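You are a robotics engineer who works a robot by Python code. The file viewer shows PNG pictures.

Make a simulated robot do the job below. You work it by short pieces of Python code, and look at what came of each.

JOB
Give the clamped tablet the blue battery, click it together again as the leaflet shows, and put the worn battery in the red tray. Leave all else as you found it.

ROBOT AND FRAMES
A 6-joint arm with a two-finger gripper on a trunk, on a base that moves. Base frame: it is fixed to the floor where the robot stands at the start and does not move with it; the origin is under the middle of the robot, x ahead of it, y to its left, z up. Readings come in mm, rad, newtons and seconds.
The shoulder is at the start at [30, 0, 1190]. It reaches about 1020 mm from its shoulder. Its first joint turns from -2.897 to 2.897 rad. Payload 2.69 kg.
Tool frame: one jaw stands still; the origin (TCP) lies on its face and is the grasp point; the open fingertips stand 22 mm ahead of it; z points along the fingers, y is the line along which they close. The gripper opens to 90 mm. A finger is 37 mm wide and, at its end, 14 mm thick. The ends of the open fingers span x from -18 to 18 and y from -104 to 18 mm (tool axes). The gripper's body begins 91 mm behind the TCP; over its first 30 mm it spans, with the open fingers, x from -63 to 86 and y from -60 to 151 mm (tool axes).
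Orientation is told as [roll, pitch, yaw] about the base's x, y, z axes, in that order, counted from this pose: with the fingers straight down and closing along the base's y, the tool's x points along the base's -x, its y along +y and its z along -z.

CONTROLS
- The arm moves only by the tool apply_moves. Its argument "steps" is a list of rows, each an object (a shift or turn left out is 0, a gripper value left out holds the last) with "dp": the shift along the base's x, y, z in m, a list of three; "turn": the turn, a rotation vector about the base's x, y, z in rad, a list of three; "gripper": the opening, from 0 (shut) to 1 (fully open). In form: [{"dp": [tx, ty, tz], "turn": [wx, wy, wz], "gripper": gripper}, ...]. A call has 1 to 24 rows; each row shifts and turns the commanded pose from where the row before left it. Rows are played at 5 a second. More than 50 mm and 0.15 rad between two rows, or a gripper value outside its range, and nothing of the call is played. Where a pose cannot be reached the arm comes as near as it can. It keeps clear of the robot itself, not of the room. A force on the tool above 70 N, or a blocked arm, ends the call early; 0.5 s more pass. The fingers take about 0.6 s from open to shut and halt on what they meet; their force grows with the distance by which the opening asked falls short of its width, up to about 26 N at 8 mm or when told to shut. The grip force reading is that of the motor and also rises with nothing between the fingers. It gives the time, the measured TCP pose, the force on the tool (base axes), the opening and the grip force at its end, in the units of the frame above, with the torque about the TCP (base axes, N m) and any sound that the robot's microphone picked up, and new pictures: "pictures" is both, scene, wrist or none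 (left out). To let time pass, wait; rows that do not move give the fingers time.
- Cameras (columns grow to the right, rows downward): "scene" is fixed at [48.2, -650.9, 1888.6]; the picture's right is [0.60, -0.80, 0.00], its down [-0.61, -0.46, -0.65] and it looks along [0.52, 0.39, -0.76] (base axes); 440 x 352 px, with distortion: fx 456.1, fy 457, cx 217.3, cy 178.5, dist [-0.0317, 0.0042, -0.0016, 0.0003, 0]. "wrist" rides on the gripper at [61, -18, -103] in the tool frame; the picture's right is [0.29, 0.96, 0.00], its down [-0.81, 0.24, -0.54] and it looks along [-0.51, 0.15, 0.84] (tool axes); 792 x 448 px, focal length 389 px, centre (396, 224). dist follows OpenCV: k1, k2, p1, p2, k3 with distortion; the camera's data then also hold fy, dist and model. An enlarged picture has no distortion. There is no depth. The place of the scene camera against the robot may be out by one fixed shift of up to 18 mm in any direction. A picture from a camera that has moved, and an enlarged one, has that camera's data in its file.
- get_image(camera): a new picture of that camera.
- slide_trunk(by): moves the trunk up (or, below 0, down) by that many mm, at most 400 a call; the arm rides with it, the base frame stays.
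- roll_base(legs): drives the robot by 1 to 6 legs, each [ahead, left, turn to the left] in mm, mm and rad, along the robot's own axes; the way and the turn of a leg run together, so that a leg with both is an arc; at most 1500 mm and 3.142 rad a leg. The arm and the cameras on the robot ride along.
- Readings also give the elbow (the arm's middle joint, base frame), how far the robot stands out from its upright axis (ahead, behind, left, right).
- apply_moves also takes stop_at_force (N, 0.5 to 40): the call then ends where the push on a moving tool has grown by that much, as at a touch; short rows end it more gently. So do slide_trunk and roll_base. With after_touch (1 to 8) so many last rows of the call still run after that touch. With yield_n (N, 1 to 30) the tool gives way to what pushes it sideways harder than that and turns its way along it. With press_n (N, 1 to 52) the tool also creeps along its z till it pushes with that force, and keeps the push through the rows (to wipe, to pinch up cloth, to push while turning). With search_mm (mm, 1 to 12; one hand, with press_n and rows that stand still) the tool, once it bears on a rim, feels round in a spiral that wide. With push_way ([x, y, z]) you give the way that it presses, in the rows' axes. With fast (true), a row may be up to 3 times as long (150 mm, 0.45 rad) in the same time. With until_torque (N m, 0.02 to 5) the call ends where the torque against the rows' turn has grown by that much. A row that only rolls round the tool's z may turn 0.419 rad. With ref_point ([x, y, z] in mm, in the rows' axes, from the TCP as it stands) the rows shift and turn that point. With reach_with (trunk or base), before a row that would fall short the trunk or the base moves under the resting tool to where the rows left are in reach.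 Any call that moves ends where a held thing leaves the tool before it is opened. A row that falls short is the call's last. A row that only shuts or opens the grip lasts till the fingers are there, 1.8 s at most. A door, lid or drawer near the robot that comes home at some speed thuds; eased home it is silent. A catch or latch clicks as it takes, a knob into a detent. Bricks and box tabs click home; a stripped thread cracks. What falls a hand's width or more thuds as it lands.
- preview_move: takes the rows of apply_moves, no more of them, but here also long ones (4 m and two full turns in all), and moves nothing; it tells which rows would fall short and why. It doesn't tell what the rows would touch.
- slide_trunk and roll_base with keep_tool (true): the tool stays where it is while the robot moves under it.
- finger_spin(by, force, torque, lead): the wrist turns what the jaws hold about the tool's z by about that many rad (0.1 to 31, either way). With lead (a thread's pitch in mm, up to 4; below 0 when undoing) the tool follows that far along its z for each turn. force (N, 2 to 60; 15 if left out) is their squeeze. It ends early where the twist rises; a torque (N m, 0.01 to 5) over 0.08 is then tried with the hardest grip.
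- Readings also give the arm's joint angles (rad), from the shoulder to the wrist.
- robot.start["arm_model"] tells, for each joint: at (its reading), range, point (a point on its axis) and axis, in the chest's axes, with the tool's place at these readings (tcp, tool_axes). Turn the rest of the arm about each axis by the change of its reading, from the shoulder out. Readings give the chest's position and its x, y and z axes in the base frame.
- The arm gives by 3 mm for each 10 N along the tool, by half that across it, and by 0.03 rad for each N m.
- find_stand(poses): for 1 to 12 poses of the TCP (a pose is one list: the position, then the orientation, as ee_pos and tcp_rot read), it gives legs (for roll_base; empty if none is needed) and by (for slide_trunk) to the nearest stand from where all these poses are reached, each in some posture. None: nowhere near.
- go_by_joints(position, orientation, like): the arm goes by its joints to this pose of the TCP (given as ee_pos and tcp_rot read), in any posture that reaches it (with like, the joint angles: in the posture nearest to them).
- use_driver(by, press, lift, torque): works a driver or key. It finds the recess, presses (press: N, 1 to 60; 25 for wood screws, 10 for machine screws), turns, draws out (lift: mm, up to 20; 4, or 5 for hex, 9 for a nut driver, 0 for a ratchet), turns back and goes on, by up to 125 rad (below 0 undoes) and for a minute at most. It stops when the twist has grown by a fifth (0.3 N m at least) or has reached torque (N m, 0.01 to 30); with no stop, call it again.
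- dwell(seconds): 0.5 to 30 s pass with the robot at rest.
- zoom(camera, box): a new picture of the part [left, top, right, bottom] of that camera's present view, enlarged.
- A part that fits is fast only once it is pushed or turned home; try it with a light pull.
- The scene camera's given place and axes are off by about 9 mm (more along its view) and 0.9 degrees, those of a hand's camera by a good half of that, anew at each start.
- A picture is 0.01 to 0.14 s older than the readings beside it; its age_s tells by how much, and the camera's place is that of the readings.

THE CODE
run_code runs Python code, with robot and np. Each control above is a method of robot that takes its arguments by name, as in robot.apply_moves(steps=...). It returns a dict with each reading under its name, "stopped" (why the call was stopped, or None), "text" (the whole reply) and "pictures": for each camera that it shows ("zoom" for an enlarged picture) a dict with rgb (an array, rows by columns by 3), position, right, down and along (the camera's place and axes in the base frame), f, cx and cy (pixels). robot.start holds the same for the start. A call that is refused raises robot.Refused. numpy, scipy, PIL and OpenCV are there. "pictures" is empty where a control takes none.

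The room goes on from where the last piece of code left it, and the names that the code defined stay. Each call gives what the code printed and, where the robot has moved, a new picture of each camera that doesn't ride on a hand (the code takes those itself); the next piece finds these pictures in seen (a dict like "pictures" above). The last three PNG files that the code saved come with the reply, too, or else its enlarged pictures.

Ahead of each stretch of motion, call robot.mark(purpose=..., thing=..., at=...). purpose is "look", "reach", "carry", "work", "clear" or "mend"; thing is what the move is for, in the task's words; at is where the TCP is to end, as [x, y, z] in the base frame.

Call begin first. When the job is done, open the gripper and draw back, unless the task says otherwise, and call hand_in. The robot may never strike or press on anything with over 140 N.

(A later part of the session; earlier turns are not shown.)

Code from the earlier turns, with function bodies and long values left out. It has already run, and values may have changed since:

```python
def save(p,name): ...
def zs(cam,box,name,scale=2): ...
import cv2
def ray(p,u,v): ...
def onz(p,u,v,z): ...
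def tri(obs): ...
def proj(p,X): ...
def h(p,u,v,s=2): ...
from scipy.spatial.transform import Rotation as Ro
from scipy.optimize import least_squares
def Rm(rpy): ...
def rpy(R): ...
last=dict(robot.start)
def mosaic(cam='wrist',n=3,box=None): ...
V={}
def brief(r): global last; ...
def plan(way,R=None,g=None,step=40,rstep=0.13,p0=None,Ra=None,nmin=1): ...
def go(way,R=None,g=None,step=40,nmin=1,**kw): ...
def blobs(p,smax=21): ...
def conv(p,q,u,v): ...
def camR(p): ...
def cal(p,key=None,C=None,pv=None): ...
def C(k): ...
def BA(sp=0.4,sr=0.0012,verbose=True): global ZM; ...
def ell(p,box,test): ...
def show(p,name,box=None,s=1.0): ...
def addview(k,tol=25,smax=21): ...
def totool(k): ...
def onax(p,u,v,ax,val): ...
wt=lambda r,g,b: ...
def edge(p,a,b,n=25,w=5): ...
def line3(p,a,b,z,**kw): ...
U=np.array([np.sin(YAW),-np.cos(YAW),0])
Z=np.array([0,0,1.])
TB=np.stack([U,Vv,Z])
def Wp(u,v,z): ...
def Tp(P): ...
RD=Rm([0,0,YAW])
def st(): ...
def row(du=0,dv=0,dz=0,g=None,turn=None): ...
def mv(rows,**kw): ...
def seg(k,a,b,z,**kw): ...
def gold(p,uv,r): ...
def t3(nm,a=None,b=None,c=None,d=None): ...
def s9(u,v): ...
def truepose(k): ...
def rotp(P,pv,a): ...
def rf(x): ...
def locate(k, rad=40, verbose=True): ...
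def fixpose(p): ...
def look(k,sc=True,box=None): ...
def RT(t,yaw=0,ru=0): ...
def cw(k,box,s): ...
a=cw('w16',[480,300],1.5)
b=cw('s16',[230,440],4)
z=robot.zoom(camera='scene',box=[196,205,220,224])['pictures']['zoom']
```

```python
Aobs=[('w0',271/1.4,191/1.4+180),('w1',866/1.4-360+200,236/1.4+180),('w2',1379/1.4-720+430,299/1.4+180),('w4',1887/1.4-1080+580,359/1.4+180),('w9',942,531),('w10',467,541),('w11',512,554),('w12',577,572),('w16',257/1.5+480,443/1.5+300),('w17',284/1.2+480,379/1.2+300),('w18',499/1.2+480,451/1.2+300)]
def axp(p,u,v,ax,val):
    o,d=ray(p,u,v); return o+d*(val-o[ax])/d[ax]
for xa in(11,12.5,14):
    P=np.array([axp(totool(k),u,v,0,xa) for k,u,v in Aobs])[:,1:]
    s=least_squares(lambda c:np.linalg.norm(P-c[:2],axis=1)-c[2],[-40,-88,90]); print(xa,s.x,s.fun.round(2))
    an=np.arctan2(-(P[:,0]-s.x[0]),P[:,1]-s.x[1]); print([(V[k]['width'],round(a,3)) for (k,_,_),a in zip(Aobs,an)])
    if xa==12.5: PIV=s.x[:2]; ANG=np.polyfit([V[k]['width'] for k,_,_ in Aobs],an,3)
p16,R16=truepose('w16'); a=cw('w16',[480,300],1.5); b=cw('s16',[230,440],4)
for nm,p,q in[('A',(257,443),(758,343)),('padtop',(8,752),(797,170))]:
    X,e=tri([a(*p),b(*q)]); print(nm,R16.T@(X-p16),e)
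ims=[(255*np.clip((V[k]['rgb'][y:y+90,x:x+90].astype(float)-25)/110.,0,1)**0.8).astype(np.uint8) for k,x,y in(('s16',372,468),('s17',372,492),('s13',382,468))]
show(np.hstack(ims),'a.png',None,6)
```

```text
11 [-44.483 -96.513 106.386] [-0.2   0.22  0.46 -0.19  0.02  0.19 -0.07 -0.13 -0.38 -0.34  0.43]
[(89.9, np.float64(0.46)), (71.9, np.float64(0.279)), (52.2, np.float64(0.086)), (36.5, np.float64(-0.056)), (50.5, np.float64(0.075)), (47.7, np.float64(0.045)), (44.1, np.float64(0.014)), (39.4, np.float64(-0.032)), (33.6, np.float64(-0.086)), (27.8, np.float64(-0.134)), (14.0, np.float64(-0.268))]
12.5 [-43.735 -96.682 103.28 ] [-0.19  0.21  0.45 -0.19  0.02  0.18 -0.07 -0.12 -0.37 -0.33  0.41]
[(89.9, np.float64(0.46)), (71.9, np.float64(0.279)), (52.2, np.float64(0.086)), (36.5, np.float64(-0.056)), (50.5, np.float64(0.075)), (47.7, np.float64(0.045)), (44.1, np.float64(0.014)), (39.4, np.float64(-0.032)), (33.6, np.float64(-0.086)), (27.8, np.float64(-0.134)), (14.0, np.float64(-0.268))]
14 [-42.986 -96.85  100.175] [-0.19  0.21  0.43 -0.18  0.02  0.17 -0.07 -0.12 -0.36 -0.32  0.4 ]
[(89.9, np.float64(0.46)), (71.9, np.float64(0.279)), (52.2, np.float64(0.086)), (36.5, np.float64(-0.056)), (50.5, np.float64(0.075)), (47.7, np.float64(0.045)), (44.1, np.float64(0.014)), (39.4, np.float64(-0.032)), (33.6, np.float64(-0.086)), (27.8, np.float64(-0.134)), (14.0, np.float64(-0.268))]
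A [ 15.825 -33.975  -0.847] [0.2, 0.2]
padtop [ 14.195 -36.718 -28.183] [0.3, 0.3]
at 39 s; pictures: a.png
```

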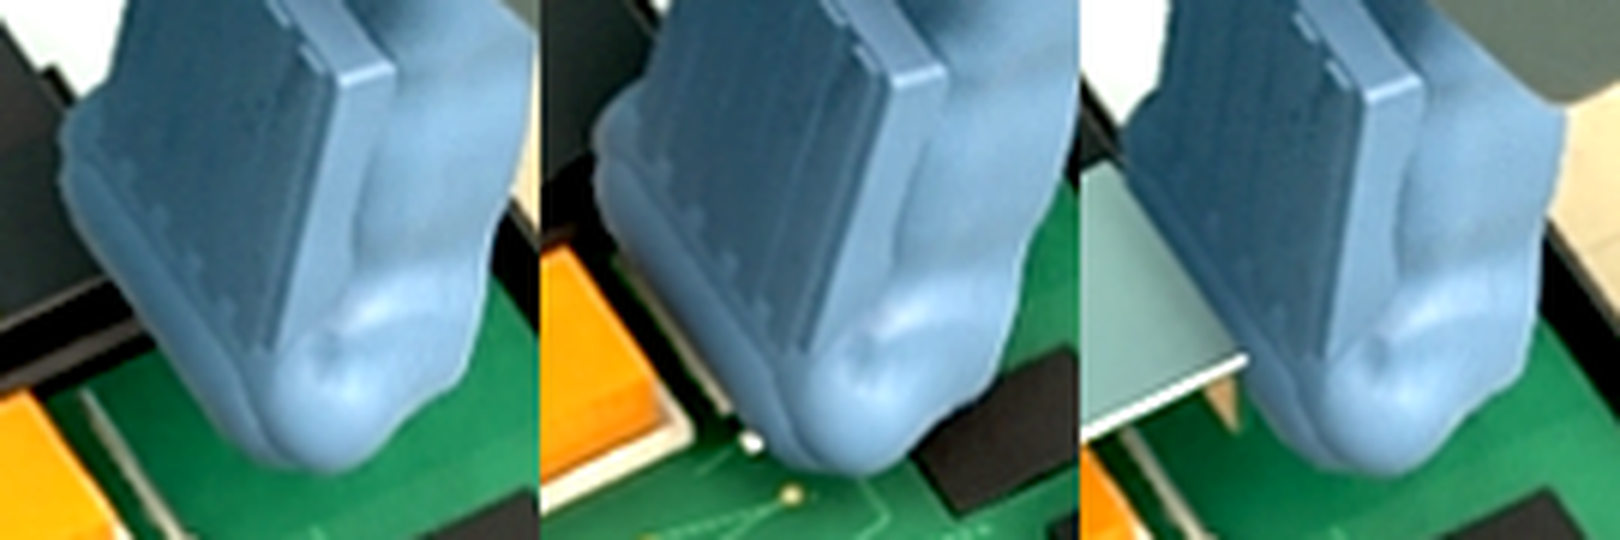

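```python
PIV=np.array([-43.,-92.]); KA=0.0098
def tofinger(P,w,wref=24): return rotp(P,PIV,-(w-wref)*KA)[1:]
lines=[]
def tang(k,hand,a,b,box,s,w=3,col=(0,0,0)):
    f=cw(k,box,s); p=C(k); e=edge(p,f(*a)[1:],f(*b)[1:],n=7,w=w); m=np.median(e,0) if False else e.mean(0)
    tp,tR=truepose(hand); o,d=ray(p,*m); o=tR.T@(o-tp); d=tR.T@d
    A,B_=[tofinger(o+d*(z-o[2])/d[2],V[hand]['width']) for z in(-5,25)]; lines.append((k,A,B_,col))
    t=(B_-A)/np.linalg.norm(B_-A); print(k,'slope deg',round(np.degrees(np.arctan2(-t[0],t[1])),1),'y at z=10',round(A[0]+t[0]*(10-A[1])/t[1],2))
tang('w16','w16',(338,470),(315,600),[480,300],1.5,5,(255,0,0))
tang('w17','w17',(350,400),(312,590),[480,300],1.2,5,(255,0,0))
tang('w18','w18',(545,540),(495,720),[480,300],1.2,5,(255,0,0))
tang('w2','w2',(733,410),(720,560),[0,0],1,4,(255,0,0))
tang('w1','w1',(503,370),(505,530),[0,0],1,4,(255,0,0))
tang('w0','w0',(330,220),(364,470),[0,180],1.4,4,(255,0,0))
tang('s16','w16',(115,275),(205,405),[372,468],6,1.5,(0,0,255))
tang('s17','w17',(705-540,345),(745-540,402),[372,492],6,1.5,(0,0,255))
tang('s10','w10',(712,355),(760,430),[230,440],4,1.5,(0,0,255))
tang('s11','w11',(525,285),(562,340),[230,440],3,1.5,(0,0,255))
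img=np.full((800,800,3),255,np.uint8); px=lambda P:(int((P[0]+45)*25),int((P[1]+5)*25))
for g in range(-45,-12,5): cv2.line(img,px((g,-5)),px((g,27)),(220,220,220)); cv2.putText(img,str(g),px((g,-4)),0,.5,(0,0,0))
for g in range(0,27,5): cv2.line(img,px((-45,g)),px((-10,g)),(220,220,220)); cv2.putText(img,str(g),px((-45,g)),0,.5,(0,0,0))
for k,A,B_,col in lines: cv2.line(img,px(A),px(B_),col,1,cv2.LINE_AA)
def poly(k,pts,col):
    tp,tR=truepose(k); Q=[tofinger(tR.T@(Wp(u,-40,z)-tp),V[k]['width']) for u,z in pts]
    for A,B_ in zip(Q,Q[1:]): cv2.line(img,px(A),px(B_),col,2,cv2.LINE_AA)
poly('w18',[(-12,848.4),(12,848.4),(12,843.5)],(255,140,0)); poly('w11',[(20,841),(45,841)],(0,150,0)); poly('w12',[(10,850.2),(20.2,850.2),(20.2,843.2),(21.8,843.2),(21.8,841),(45,841)],(120,120,120))
poly('w17',[(5,848.4),(12,848.4),(12,843.5),(14,843.5),(14,841),(17,841),(17.5,844),(18,841),(45,841)],(200,0,200))
show(img,'a.png')
```

```text
w16 slope deg 1.0 y at z=10 -21.85
w17 slope deg 1.6 y at z=10 -22.39
w18 slope deg 1.9 y at z=10 -21.64
w2 slope deg -0.4 y at z=10 -21.79
w1 slope deg -1.6 y at z=10 -22.67
w0 slope deg -2.4 y at z=10 -24.7
s16 slope deg 21.3 y at z=10 -22.01
s17 slope deg 24.3 y at z=10 -23.64
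s10 slope deg 10.0 y at z=10 -22.36
s11 slope deg 14.7 y at z=10 -22.67
at 39 s; pictures: a.png
```

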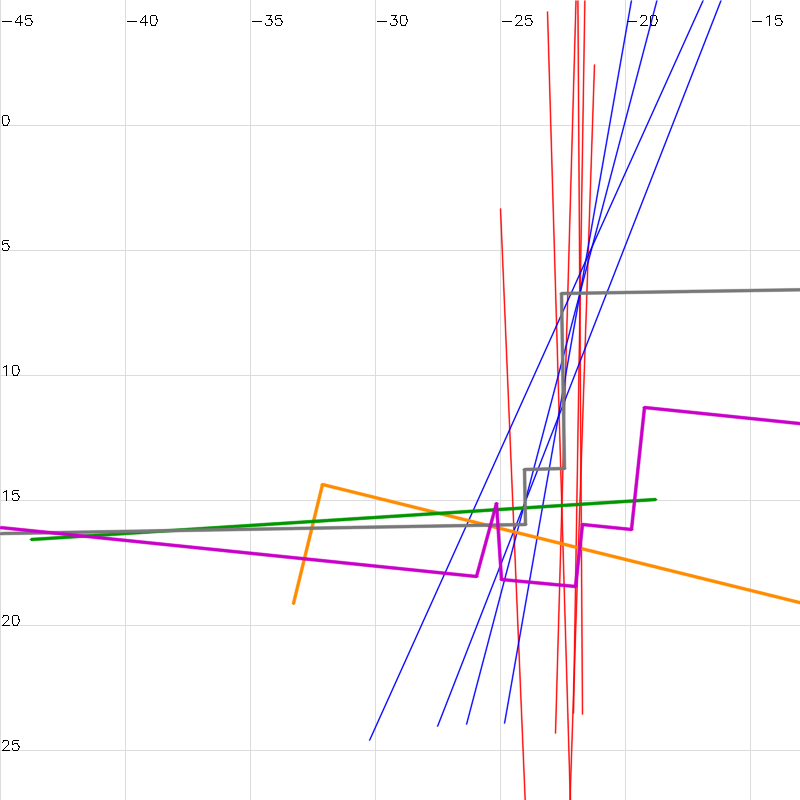

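```python
robot.mark(purpose='mend',thing="orange connector",at=Wp(-6,-42.5,863.5).tolist())
ref=(-5.3*U-20*Z).tolist()
r=mv([row(g=0.285),row(0,0,0.2)]+[row(turn=[0,0.01,0])]*10,ref_point=ref,until_torque=0.1)
look('19'); locate('w19')
def tips(k):
    tp,tR=truepose(k); w=V[k]['width']
    print('   bulb centre',Tp(tp+tR@rotp(np.array([0,-29.5,7.3]),PIV,(w-24)*KA)),'fixed tip',Tp(tp+tR@np.array([0,2.4,20.3])))
tips('w17'); tips('w19')
show(V['w19'],'b.png',[480,300,1300,1000],1.0); show(V['s19'],'c.png',[280,480,460,640],5)
```

```text
{'time_s': 40.0, 'ee_pos': [611.0, -154.6, 866.4], 'tcp_rot': [0.137, 0.0, 1.175], 'wrist_force': [0.0, -0.2, 0.8], 'moment': [0.0, 0.02, 0.0], 'width': 26.1, 'grasp_force': 0.0, 'stopped': 'stopped in row 1: the torque grew by the amount asked; the commanded pose is now the measured one'}
    ["joints allow a turn about the tool's z of: [4.363, -1.571]", 'stopped in row 1: the torque grew by the amount asked; the commanded pose is now the measured one']
   uvz [ -9.04 -44.52 866.4 ] rot mrad [  0.  137.   -0.1] F [ 0.1 -0.2  0.8] M [-0.01  0.02  0.  ]
w19 13 dots cost 8.8 corr [0.28  0.118 0.134] [-0.936  0.335  0.476] true [ -7.86 -42.81 865.83] [ -0.3 136.9  -0.4]
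   bulb centre [ 22.64 -42.72 851.33] fixed tip [-14.36 -42.83 843.83]
   bulb centre [ 22.36 -42.83 854.04] fixed tip [-13.01 -42.82 846.05]
at 40 s; pictures: scene, b.png, c.png
```

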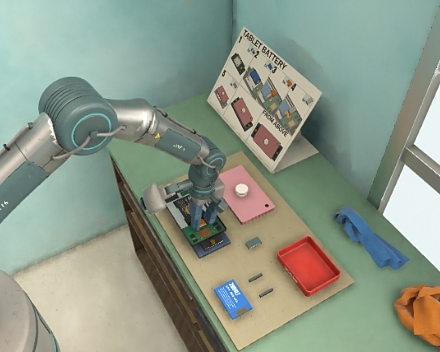

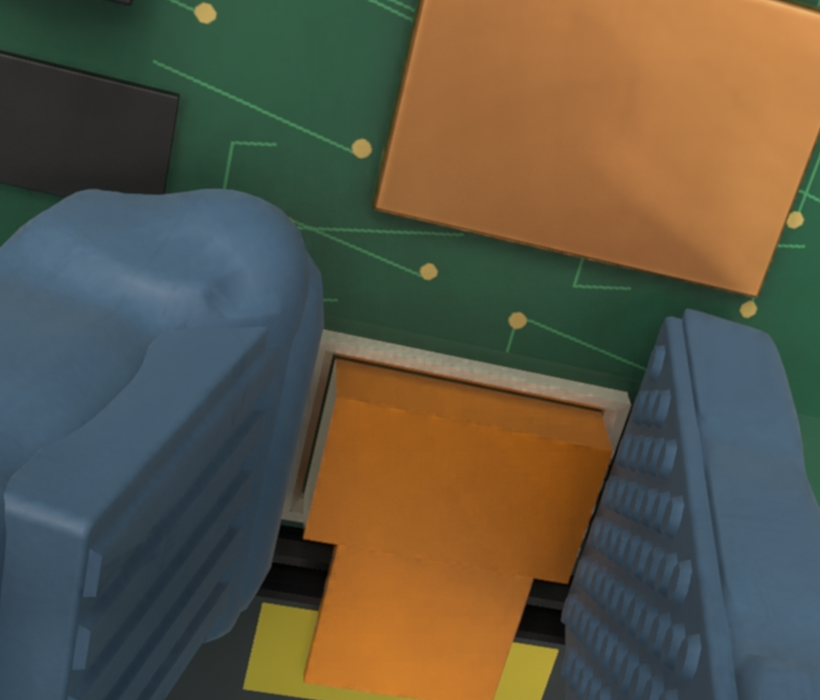

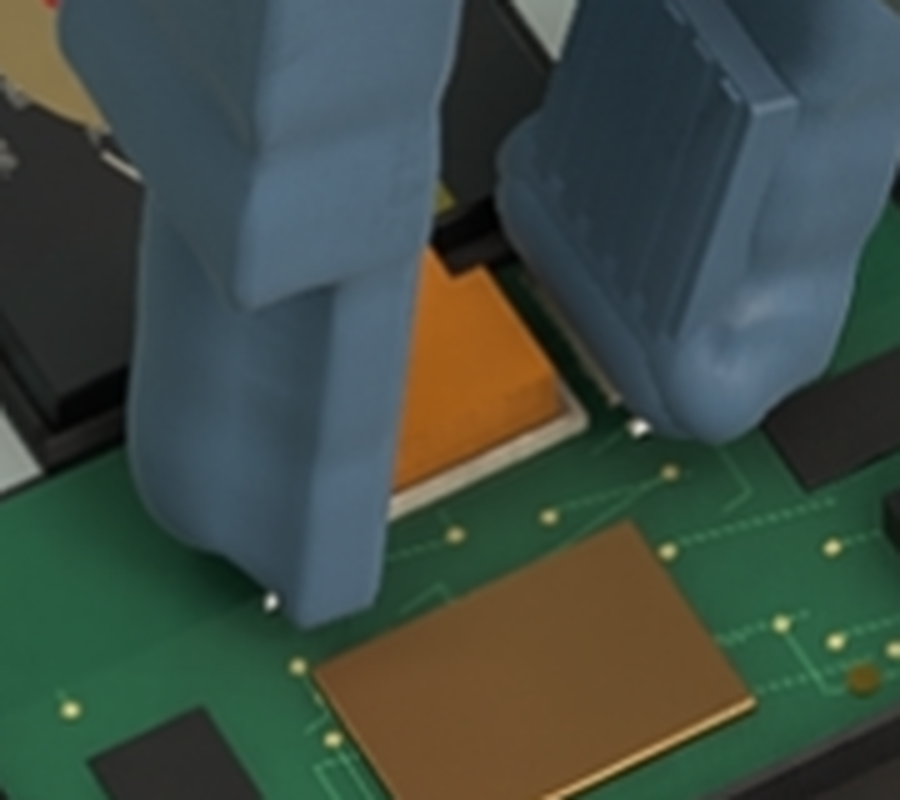

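```python
r=mv([row(0,0,0,turn=[0,0.03,0])]*3+[row(0,0,-0.6)]*3,ref_point=ref,stop_at_force=3)
look('20'); locate('w20'); tips('w20')
show(V['w20'],'b.png',[480,300,1300,1000],1.0); show(V['s20'],'c.png',[280,480,460,640],5)
```

```text
{'time_s': 41.5, 'ee_pos': [613.0, -154.1, 864.8], 'tcp_rot': [0.223, 0.002, 1.176], 'wrist_force': [0.3, -0.2, 2.0], 'moment': [-0.07, -0.16, 0.01], 'width': 26.1, 'grasp_force': 0.4, 'stopped': "stopped in row 5: the force on the tool changed by as much as was asked; the commanded pose now lies on the row's line, as far along as the tool got"}
    ["joints allow a turn about the tool's z of: [4.363, -1.396]", "stopped in row 5: the force on the tool changed by as much as was asked; the commanded pose now lies on the row's line, as far along as the tool got"]
   uvz [ -7.39 -43.29 864.8 ] rot mrad [ -2.1 223.    0.6] F [ 0.4 -0.1  2. ] M [-0.   -0.17  0.01]
w20 12 dots cost 3.2 corr [ 2.165  1.256 -0.634] [-0.496  1.043 -0.213] true [ -6.11 -42.64 865.4 ] [ -0.7 223.8  -1. ]
   bulb centre [ 22.98 -42.68 851.03] fixed tip [-12.95 -42.65 846.14]
at 42 s; pictures: scene, b.png, c.png
```

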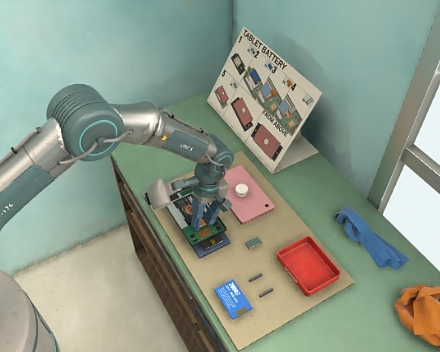

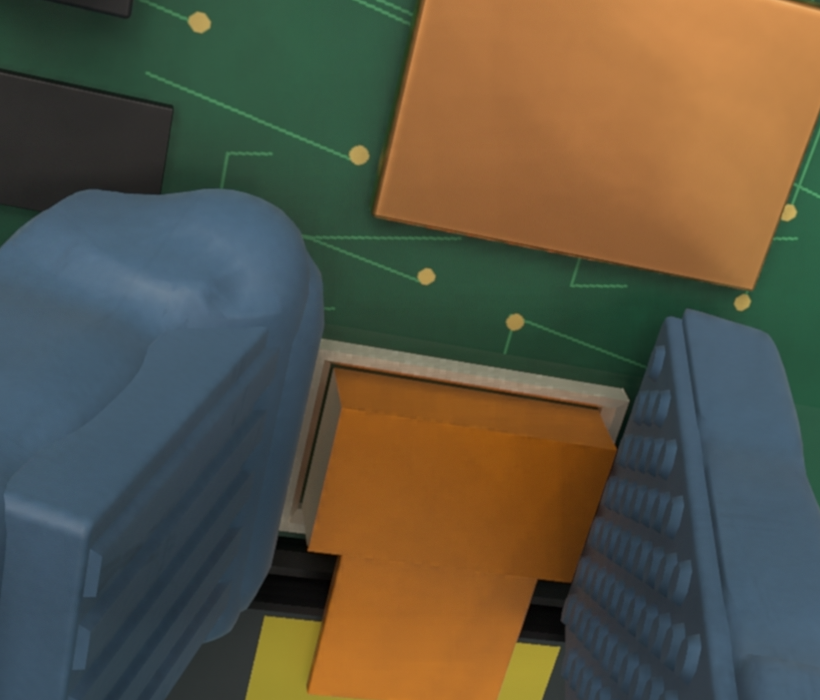

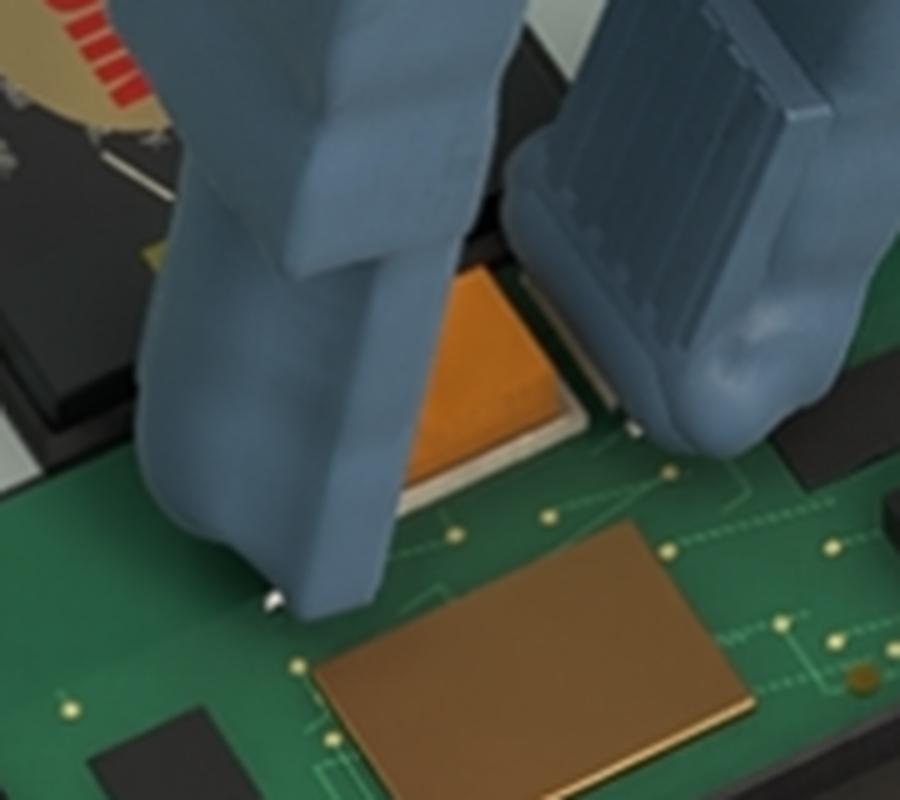

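```python
r=mv([row(0,0,-0.4,g=0.25),row(0,0,-0.6),row(0,0,-0.6),row(),row()])
look('21'); locate('w21'); tips('w21')
show(V['w21'],'b.png',[480,300,1300,1000],1.0); show(V['s21'],'c.png',[280,480,460,640],5)
```

```text
{'time_s': 42.8, 'ee_pos': [614.1, -155.0, 864.9], 'tcp_rot': [0.221, 0.0, 1.174], 'wrist_force': [0.0, -1.3, 3.3], 'moment': [-0.05, -0.05, -0.02], 'width': 21.3, 'grasp_force': 0.1, 'stopped': None}
    ['mean force: [-0.09, -1.43, 2.84]', "joints allow a turn about the tool's z of: [4.363, -1.396]"]
   uvz [ -6.02 -43.7  864.9 ] rot mrad [  0.1 221.   -1.1] F [ 0.5 -1.2  3.3] M [-0.03 -0.07 -0.02]
w21 13 dots cost 9.0 corr [ 0.223  0.345 -0.345] [-0.421  1.504 -0.344] true [ -6.31 -43.32 864.93] [ -1.  221.   -1.4]
   bulb centre [ 18.4  -43.37 852.3 ] fixed tip [-13.1  -43.33 845.65]
at 43 s; pictures: scene, b.png, c.png
```

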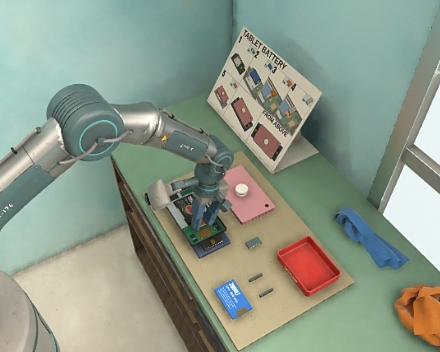

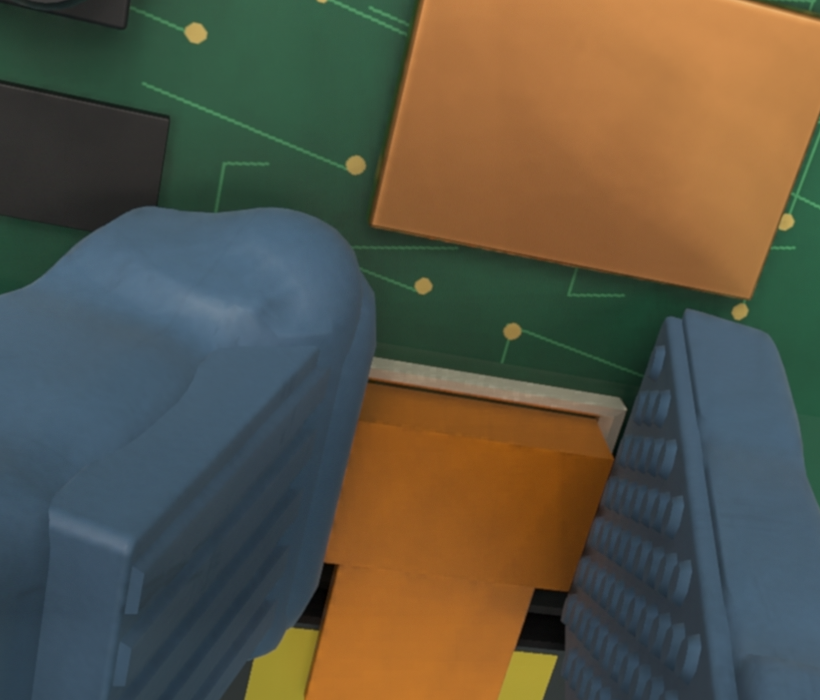

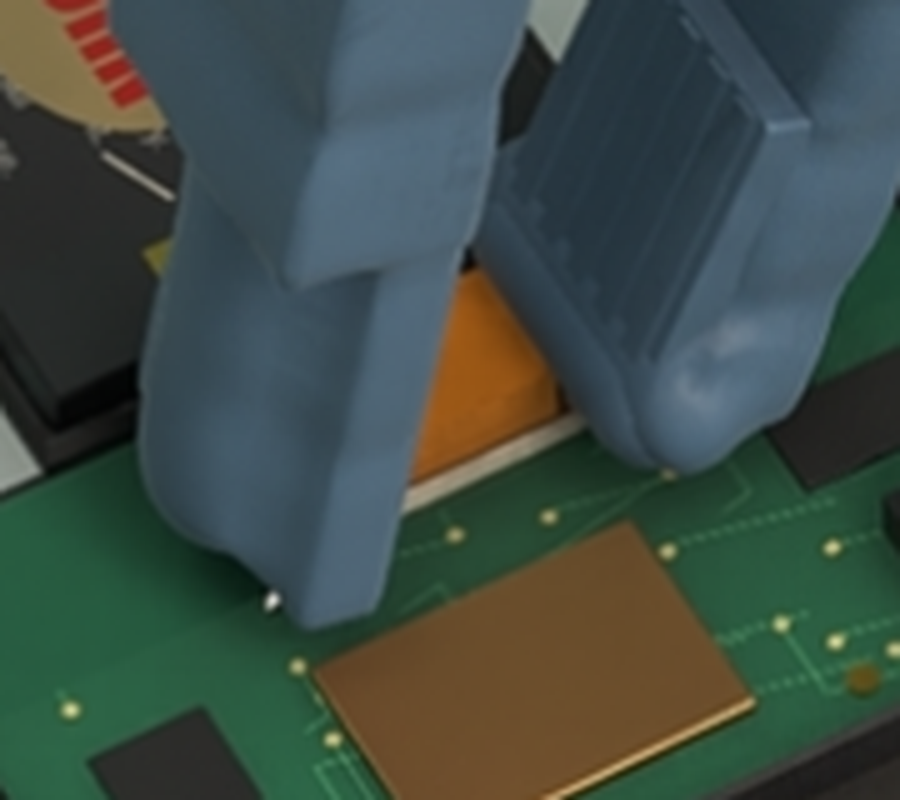

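```python
r=mv([row(0.3,0,-0.8),row(0,0,-0.5,g=0.185),row(),row(),row()])
look('22'); locate('w22'); tips('w22')
show(V['w22'],'b.png',[480,300,1300,1000],1.0); show(V['s22'],'c.png',[280,480,460,640],5)
```

```text
{'time_s': 44.0, 'ee_pos': [613.7, -155.0, 865.3], 'tcp_rot': [0.214, -0.001, 1.173], 'wrist_force': [-0.3, -1.3, 8.6], 'moment': [-0.09, -0.18, 0.03], 'width': 15.6, 'grasp_force': 0.0, 'stopped': None}
    ['mean force: [-1.47, -1.55, 8.9]', "joints allow a turn about the tool's z of: [4.363, -1.396]"]
   uvz [ -6.39 -43.85 865.3 ] rot mrad [  1.2 214.   -2. ] F [ 0.2 -1.3  8.6] M [-0.01 -0.2   0.03]
w22 12 dots cost 9.2 corr [ 0.574 -0.929 -0.932] [-0.299  0.845  0.3  ] true [ -5.84 -43.2  865.86] [ -0.6 215.2  -1.9]
   bulb centre [ 13.8  -43.24 855.57] fixed tip [-12.52 -43.2  846.54]
at 44 s; pictures: scene, b.png, c.png
```

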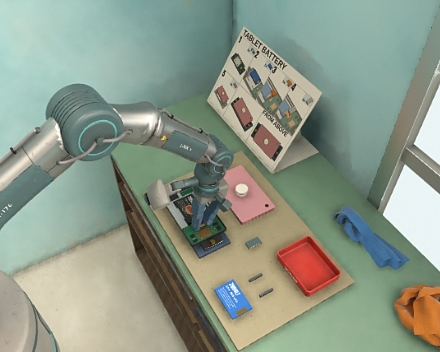

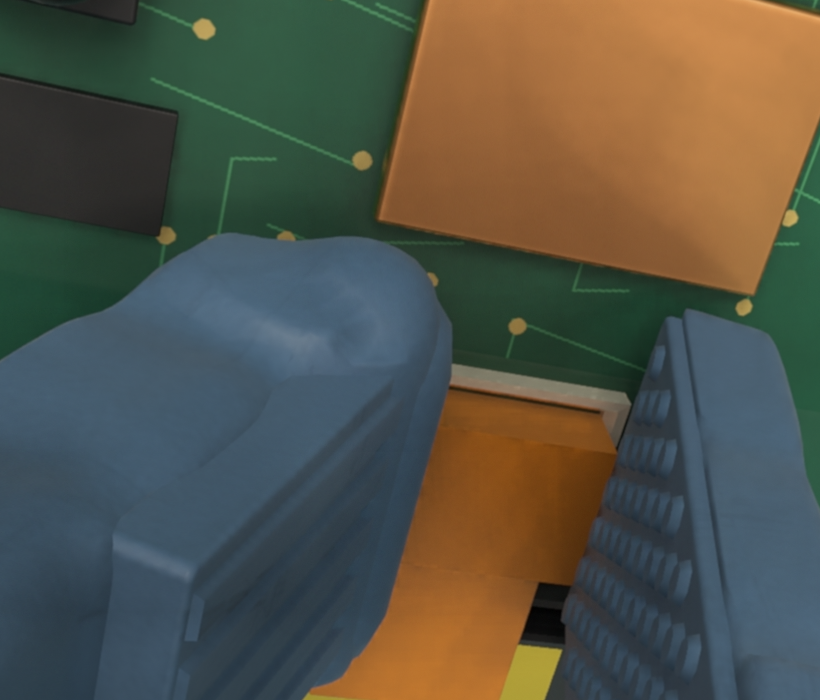

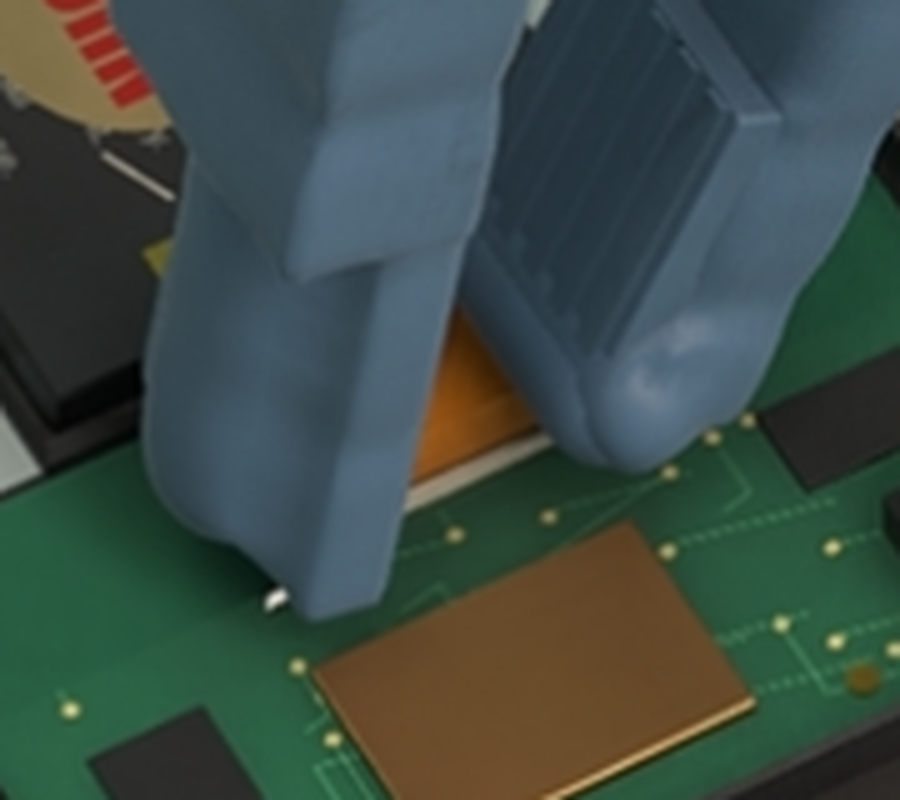

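```python
def RB(t,yaw=0): return Ro.from_rotvec(t*U).as_matrix()@Ro.from_rotvec((yaw-np.pi/2)*Z).as_matrix()@RD
FT=np.array([0,2.4,20.3])
tgt=Wp(0,-15,856)-RB(0.25)@FT; print(Tp(tgt))
robot.mark(purpose='mend',thing="orange connector",at=(tgt-9*Z).tolist())
p0=np.array(last['ee_pos']); 
rows=[row(-1,0,6),row(-1,0,12,g=0.385)]+plan([Wp(-4,-30,884),tgt],RB(0.25),p0=truepose('w22')[0]+15.5*Z-2*U,Ra=RT(0.222))
print(len(rows),robot.preview_move(steps=rows)['text'])
r=mv(rows)
look('23'); locate('w23'); tips('w23')
show(V['w23'],'b.png',[280,100,1500,1100],1.0); show(V['s23'],'c.png',[230,440,500,680],4)
```

```text
[ -0.   -22.35 875.08]
15 every row is in reach
{'time_s': 47.4, 'ee_pos': [627.3, -136.9, 874.9], 'tcp_rot': [0.255, 0.003, -0.393], 'wrist_force': [0.2, 0.2, 0.7], 'moment': [-0.02, -0.02, -0.02], 'width': 34.6, 'grasp_force': 0.0, 'stopped': None}
    ["joints allow a turn about the tool's z of: [3.142, -2.618]"]
   uvz [ -0.82 -21.91 874.9 ] rot mrad [  197.5   202.7 -1559.2] F [0.1 0.3 0.7] M [-0.01 -0.03 -0.02]
w23 6 dots cost 4.0 corr [ 0.166 -1.28  -0.437] [-0.222 -0.654  5.122] true [ -1.32 -24.23 874.38] [  196.2   203.2 -1556.5]
   bulb centre [ -1.19 -60.76 856.44] fixed tip [ -1.44 -16.8  855.34]
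at 47 s; pictures: scene, b.png, c.png
```

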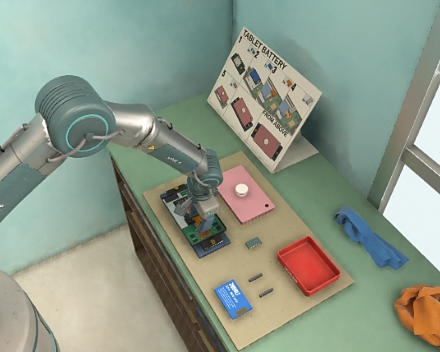

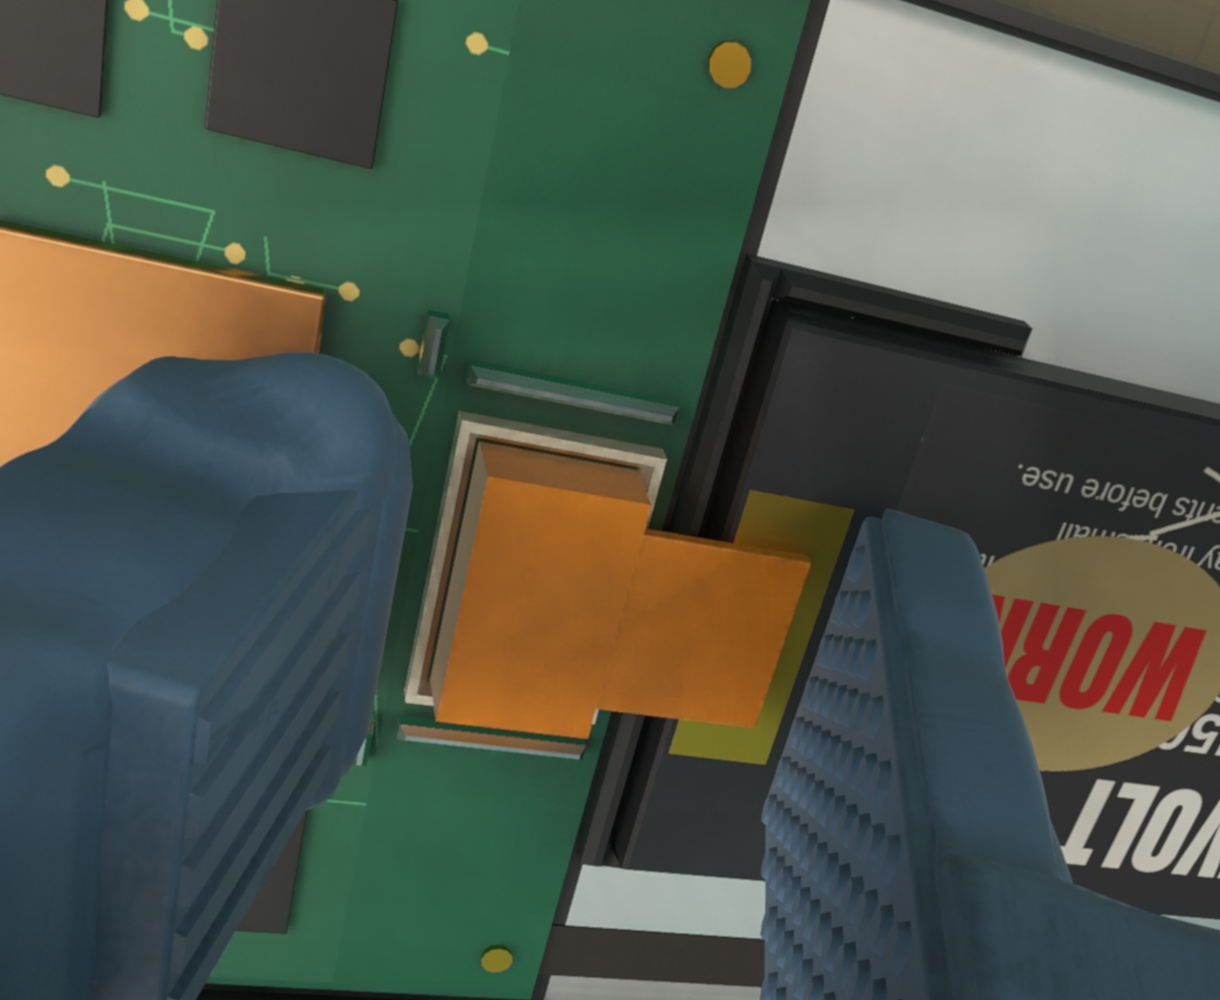

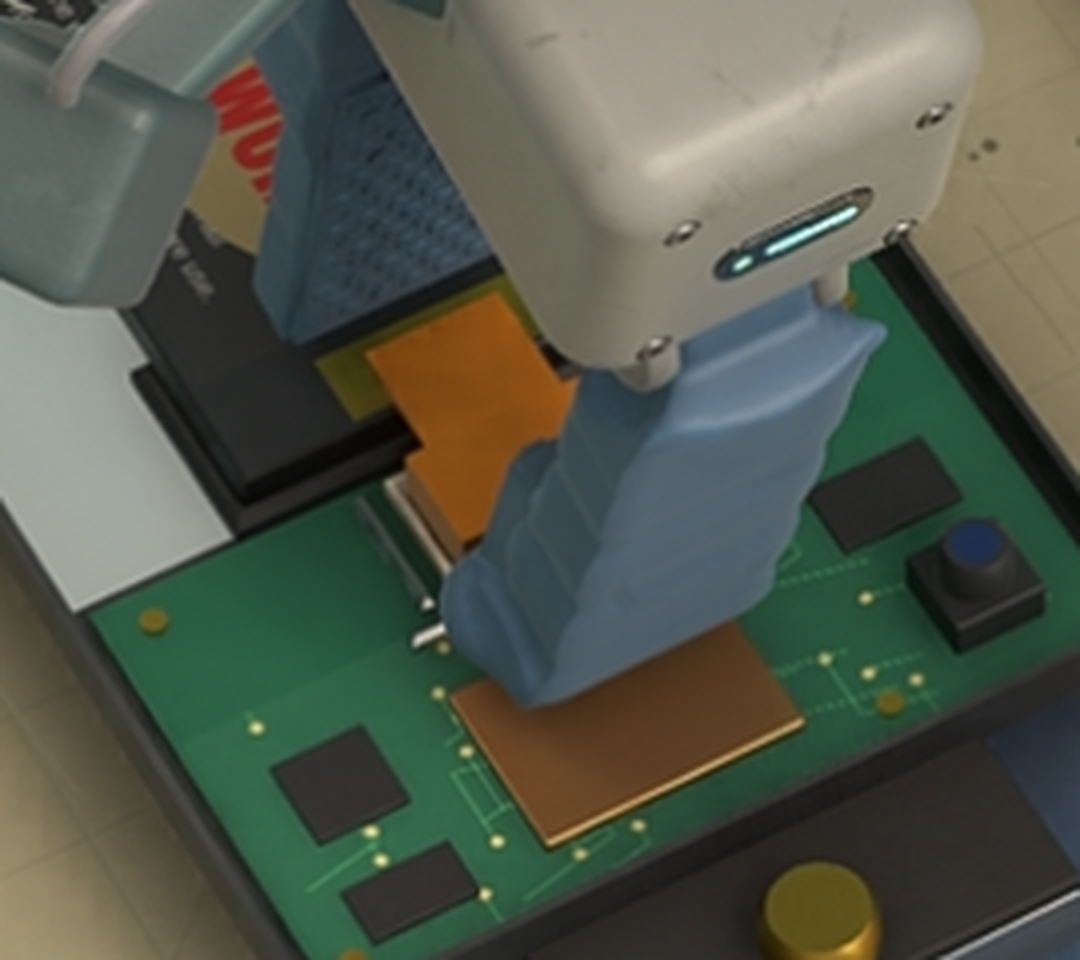

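```python
# more landmarks on the board
for nm,obs in {'fs1':[('w8',(1300+817,768)),('s7',(113/4+240,581/4+450)),('w23',(1010,165))],'fs2':[('w8',(1300+121,573)),('s7',(803/4+240,261/4+450)),('w23',(777,1060))]}.items():
    o={}
    for k,uv in obs:
        r_=6 if k[0]=='s' else 32; x,y=int(uv[0]),int(uv[1]); o[k]=ell(V[k],[x-r_,y-r_,x+r_,y+r_],lambda r,g,b:(r>0.8*g)&(b<0.6*r))[0]
    X,e=tri([(C(k),*o[k]) for k in o]); print(nm,Tp(X),e)
a=cw('w16',[480,300],1.5); c=cw('w23',[280,100],1); b=cw('s23',[230,440],4); n9=cw('w9',[800,0],1); n8=cw('w8',[1300,0],1)
def tt(nm,*o): X,e=tri(o); print(nm,Tp(X),e); return X
tt('pad1',a(748,816),c(751,491),n9(634,832)); tt('pad2',a(711,934),c(854,510),n9(612,912)); tt('pad3',a(306,867),c(766,764),n9(342,846)); tt('pad4',a(331,742),c(669,754),n9(356,763))
tt('tongue',a(654,899),c(809,564)); tt('tongue',a(392,855),c(757,726)); tt('body',a(815,521),c(486,477)); tt('body',a(430,441),c(437,720))
tt('rail',a(897,485),c(471,377)); tt('rail',a(822,706),c(675,414)); tt('sock',a(846,463),c(460,421))
tt('wall end',n9(743,1016),c(1032,329),b(133,377)); tt('wall corner',n8(697,783),c(759,256),b(232,536)); tt('bat corner',n8(674,812),c(787,334),b(243,484))
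tt('floor',n8(142,627),c(567,924)); tt('floor2',n8(841,821),c(828,-8),b(77,609))
print('tongue bottom',Tp(axp({**C('w23'),'position':Tp(C('w23')['position']),**{k:TB@C('w23')[k] for k in('right','down','along')}},808+280,556+100,0,-9.1)))
X=tt('knuckle',c(160,358),b(530,705)); 
X=tt('fixtip',c(868,520),b(297,342))
zs('wrist',[340,135,420,185],'a.png',1)
```

```text
fs1 [-46.03 -33.53 841.4 ] [0.0, 0.1, 0.1]
fs2 [ 45.81 -33.64 841.4 ] [0.1, 0.1, 0.1]
pad1 [-14.07 -23.65 846.8 ] [0.0, 0.1, 0.1]
pad2 [-14.16 -13.83 847.  ] [0.0, 0.1, 0.1]
pad3 [ 13.91 -13.59 846.7 ] [0.0, 0.0, 0.1]
pad4 [ 13.9  -23.67 846.9 ] [0.1, 0.0, 0.1]
tongue [ -9.05 -17.   848.8 ] [0.0, 0.0]
tongue [  8.78 -16.6  848.3 ] [0.1, 0.1]
body [-11.92 -46.7  848.8 ] [0.1, 0.1]
body [ 11.85 -46.53 848.8 ] [0.0, 0.0]
rail [-17.86 -48.32 843.3 ] [0.3, 0.3]
rail [-17.96 -30.69 842.3 ] [0.0, 0.0]
sock [-14.08 -48.8  843.4 ] [0.0, 0.0]
wall end [-32.02  -0.91 841.5 ] [0.2, 0.4, 0.5]
wall corner [-32.41 -26.97 840.8 ] [0.1, 0.2, 0.2]
bat corner [-28.8  -24.71 846.6 ] [0.1, 0.7, 0.7]
floor [ 41.71 -26.69 839.7 ] [0.1, 0.1]
floor2 [-52.79 -27.47 841.2 ] [0.1, 0.0, 0.1]
tongue bottom [-634.38 -156.28  847.36]
knuckle [-17.22 -71.89 850.9 ] [0.4, 0.4]
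fixtip [-17.16 -16.27 855.8 ] [0.2, 0.2]
at 47 s; pictures: a.png
```

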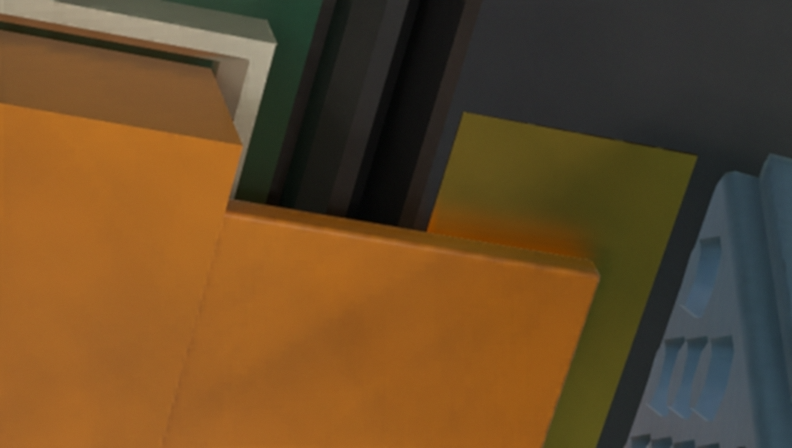

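```python
def rerr(k,Rt): return TB@Ro.from_matrix(Rt@truepose(k)[1].T).as_rotvec()
e=rerr('w23',RB(0.255)); print(e*1e3)
r=mv([row(1.2,1.3,-2.5,g=0.348,turn=e*0.8),row(0,0,-2.5)]+[row(0,0,-0.8)]*7,stop_at_force=2.5)
look('24'); locate('w24'); tips('w24'); print(rerr('w24',RB(0.255))*1e3)
show(V['w24'],'b.png',[480,300,1300,1000],1.2); show(V['s24'],'c.png',[280,480,460,640],5)
```

```text
[ 0.459 -3.767 -5.608]
{'time_s': 49.6, 'ee_pos': [629.2, -135.8, 866.7], 'tcp_rot': [0.252, 0.003, -0.401], 'wrist_force': [-0.1, -0.3, 2.0], 'moment': [-0.02, 0.0, 0.0], 'width': 31.5, 'grasp_force': 0.0, 'stopped': "stopped in row 8: the force on the tool changed by as much as was asked; the commanded pose now lies on the row's line, as far along as the tool got"}
    ["joints allow a turn about the tool's z of: [3.316, -2.618]", "stopped in row 8: the force on the tool changed by as much as was asked; the commanded pose now lies on the row's line, as far along as the tool got"]
   uvz [  0.51 -20.16 866.7 ] rot mrad [  196.2   199.8 -1567.4] F [ 0.  -0.3  2. ] M [-0.02 -0.01  0.  ]
w24 6 dots cost 2.7 corr [-0.985 -1.743 -0.395] [ 0.724 -0.111 -0.885] true [  0.23 -22.53 865.82] [  198.5   197.3 -1568.6]
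   bulb centre [  0.   -56.19 848.87] fixed tip [  0.28 -15.14 846.76]
[ 3.148 -0.12   6.861]
at 50 s; pictures: scene, b.png, c.png
```

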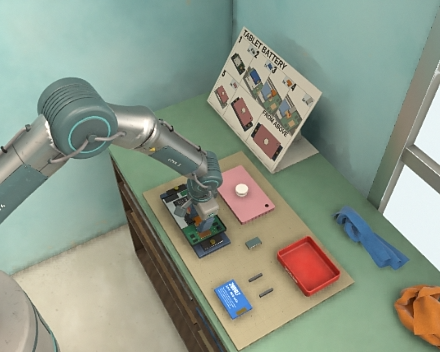

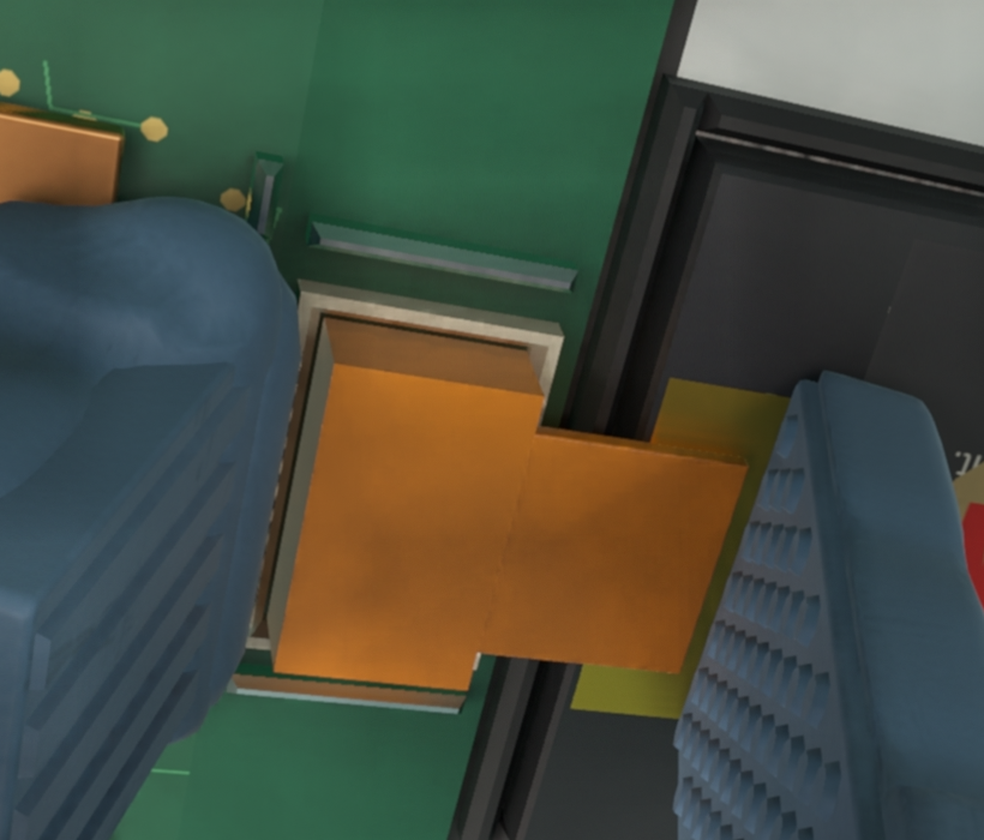

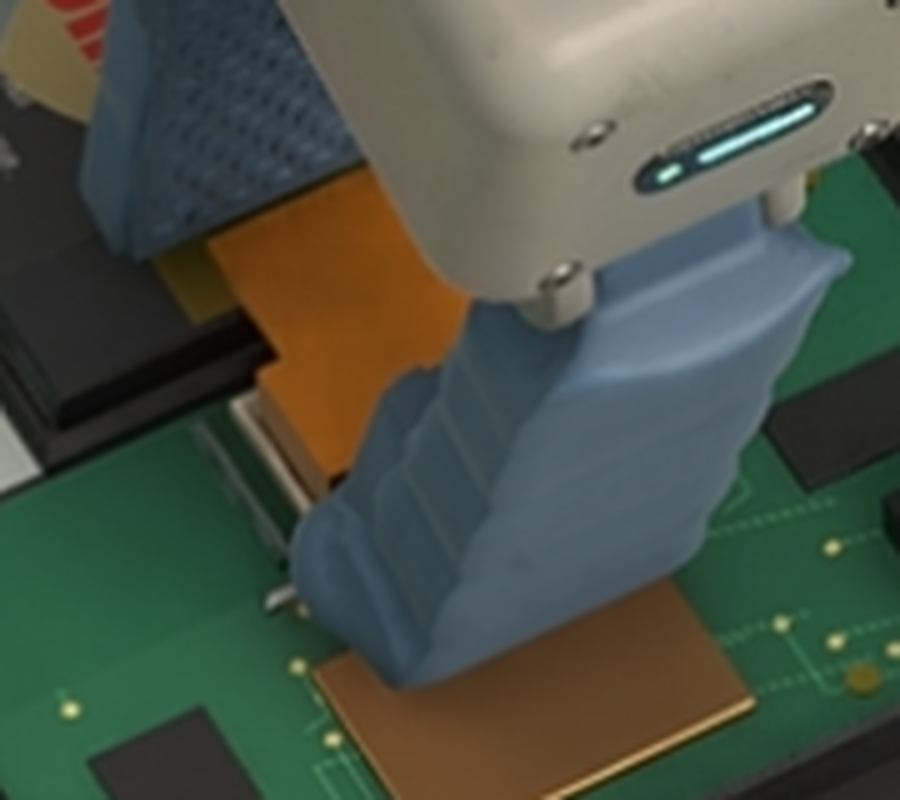

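```python
r=mv([row(0,-1.3,0,turn=[0.008,0,0.004]),row(),row(g=0.265),row(),row(),row()])
look('25'); locate('w25'); tips('w25'); print(rerr('w25',RB(0.255))*1e3)
show(V['w25'],'b.png',[480,300,1300,1000],1.2)
```

```text
{'time_s': 51.2, 'ee_pos': [628.6, -138.0, 869.0], 'tcp_rot': [0.255, -0.002, -0.394], 'wrist_force': [-1.9, 0.1, 8.8], 'moment': [-0.15, 0.13, -0.05], 'width': 22.8, 'grasp_force': 0.2, 'stopped': None}
    ['mean force: [-0.41, 0.63, 5.53]', "joints allow a turn about the tool's z of: [3.316, -2.618]"]
   uvz [  0.8  -22.42 869.  ] rot mrad [  201.5   198.7 -1559.6] F [-1.8 -0.6  8.8] M [-0.19  0.06 -0.05]
few dots 0
   bulb centre [  2.13 -49.22 856.26] fixed tip [  2.11 -16.16 851.27]
[ 0.012  1.78  -0.923]
at 51 s; pictures: scene, b.png
```

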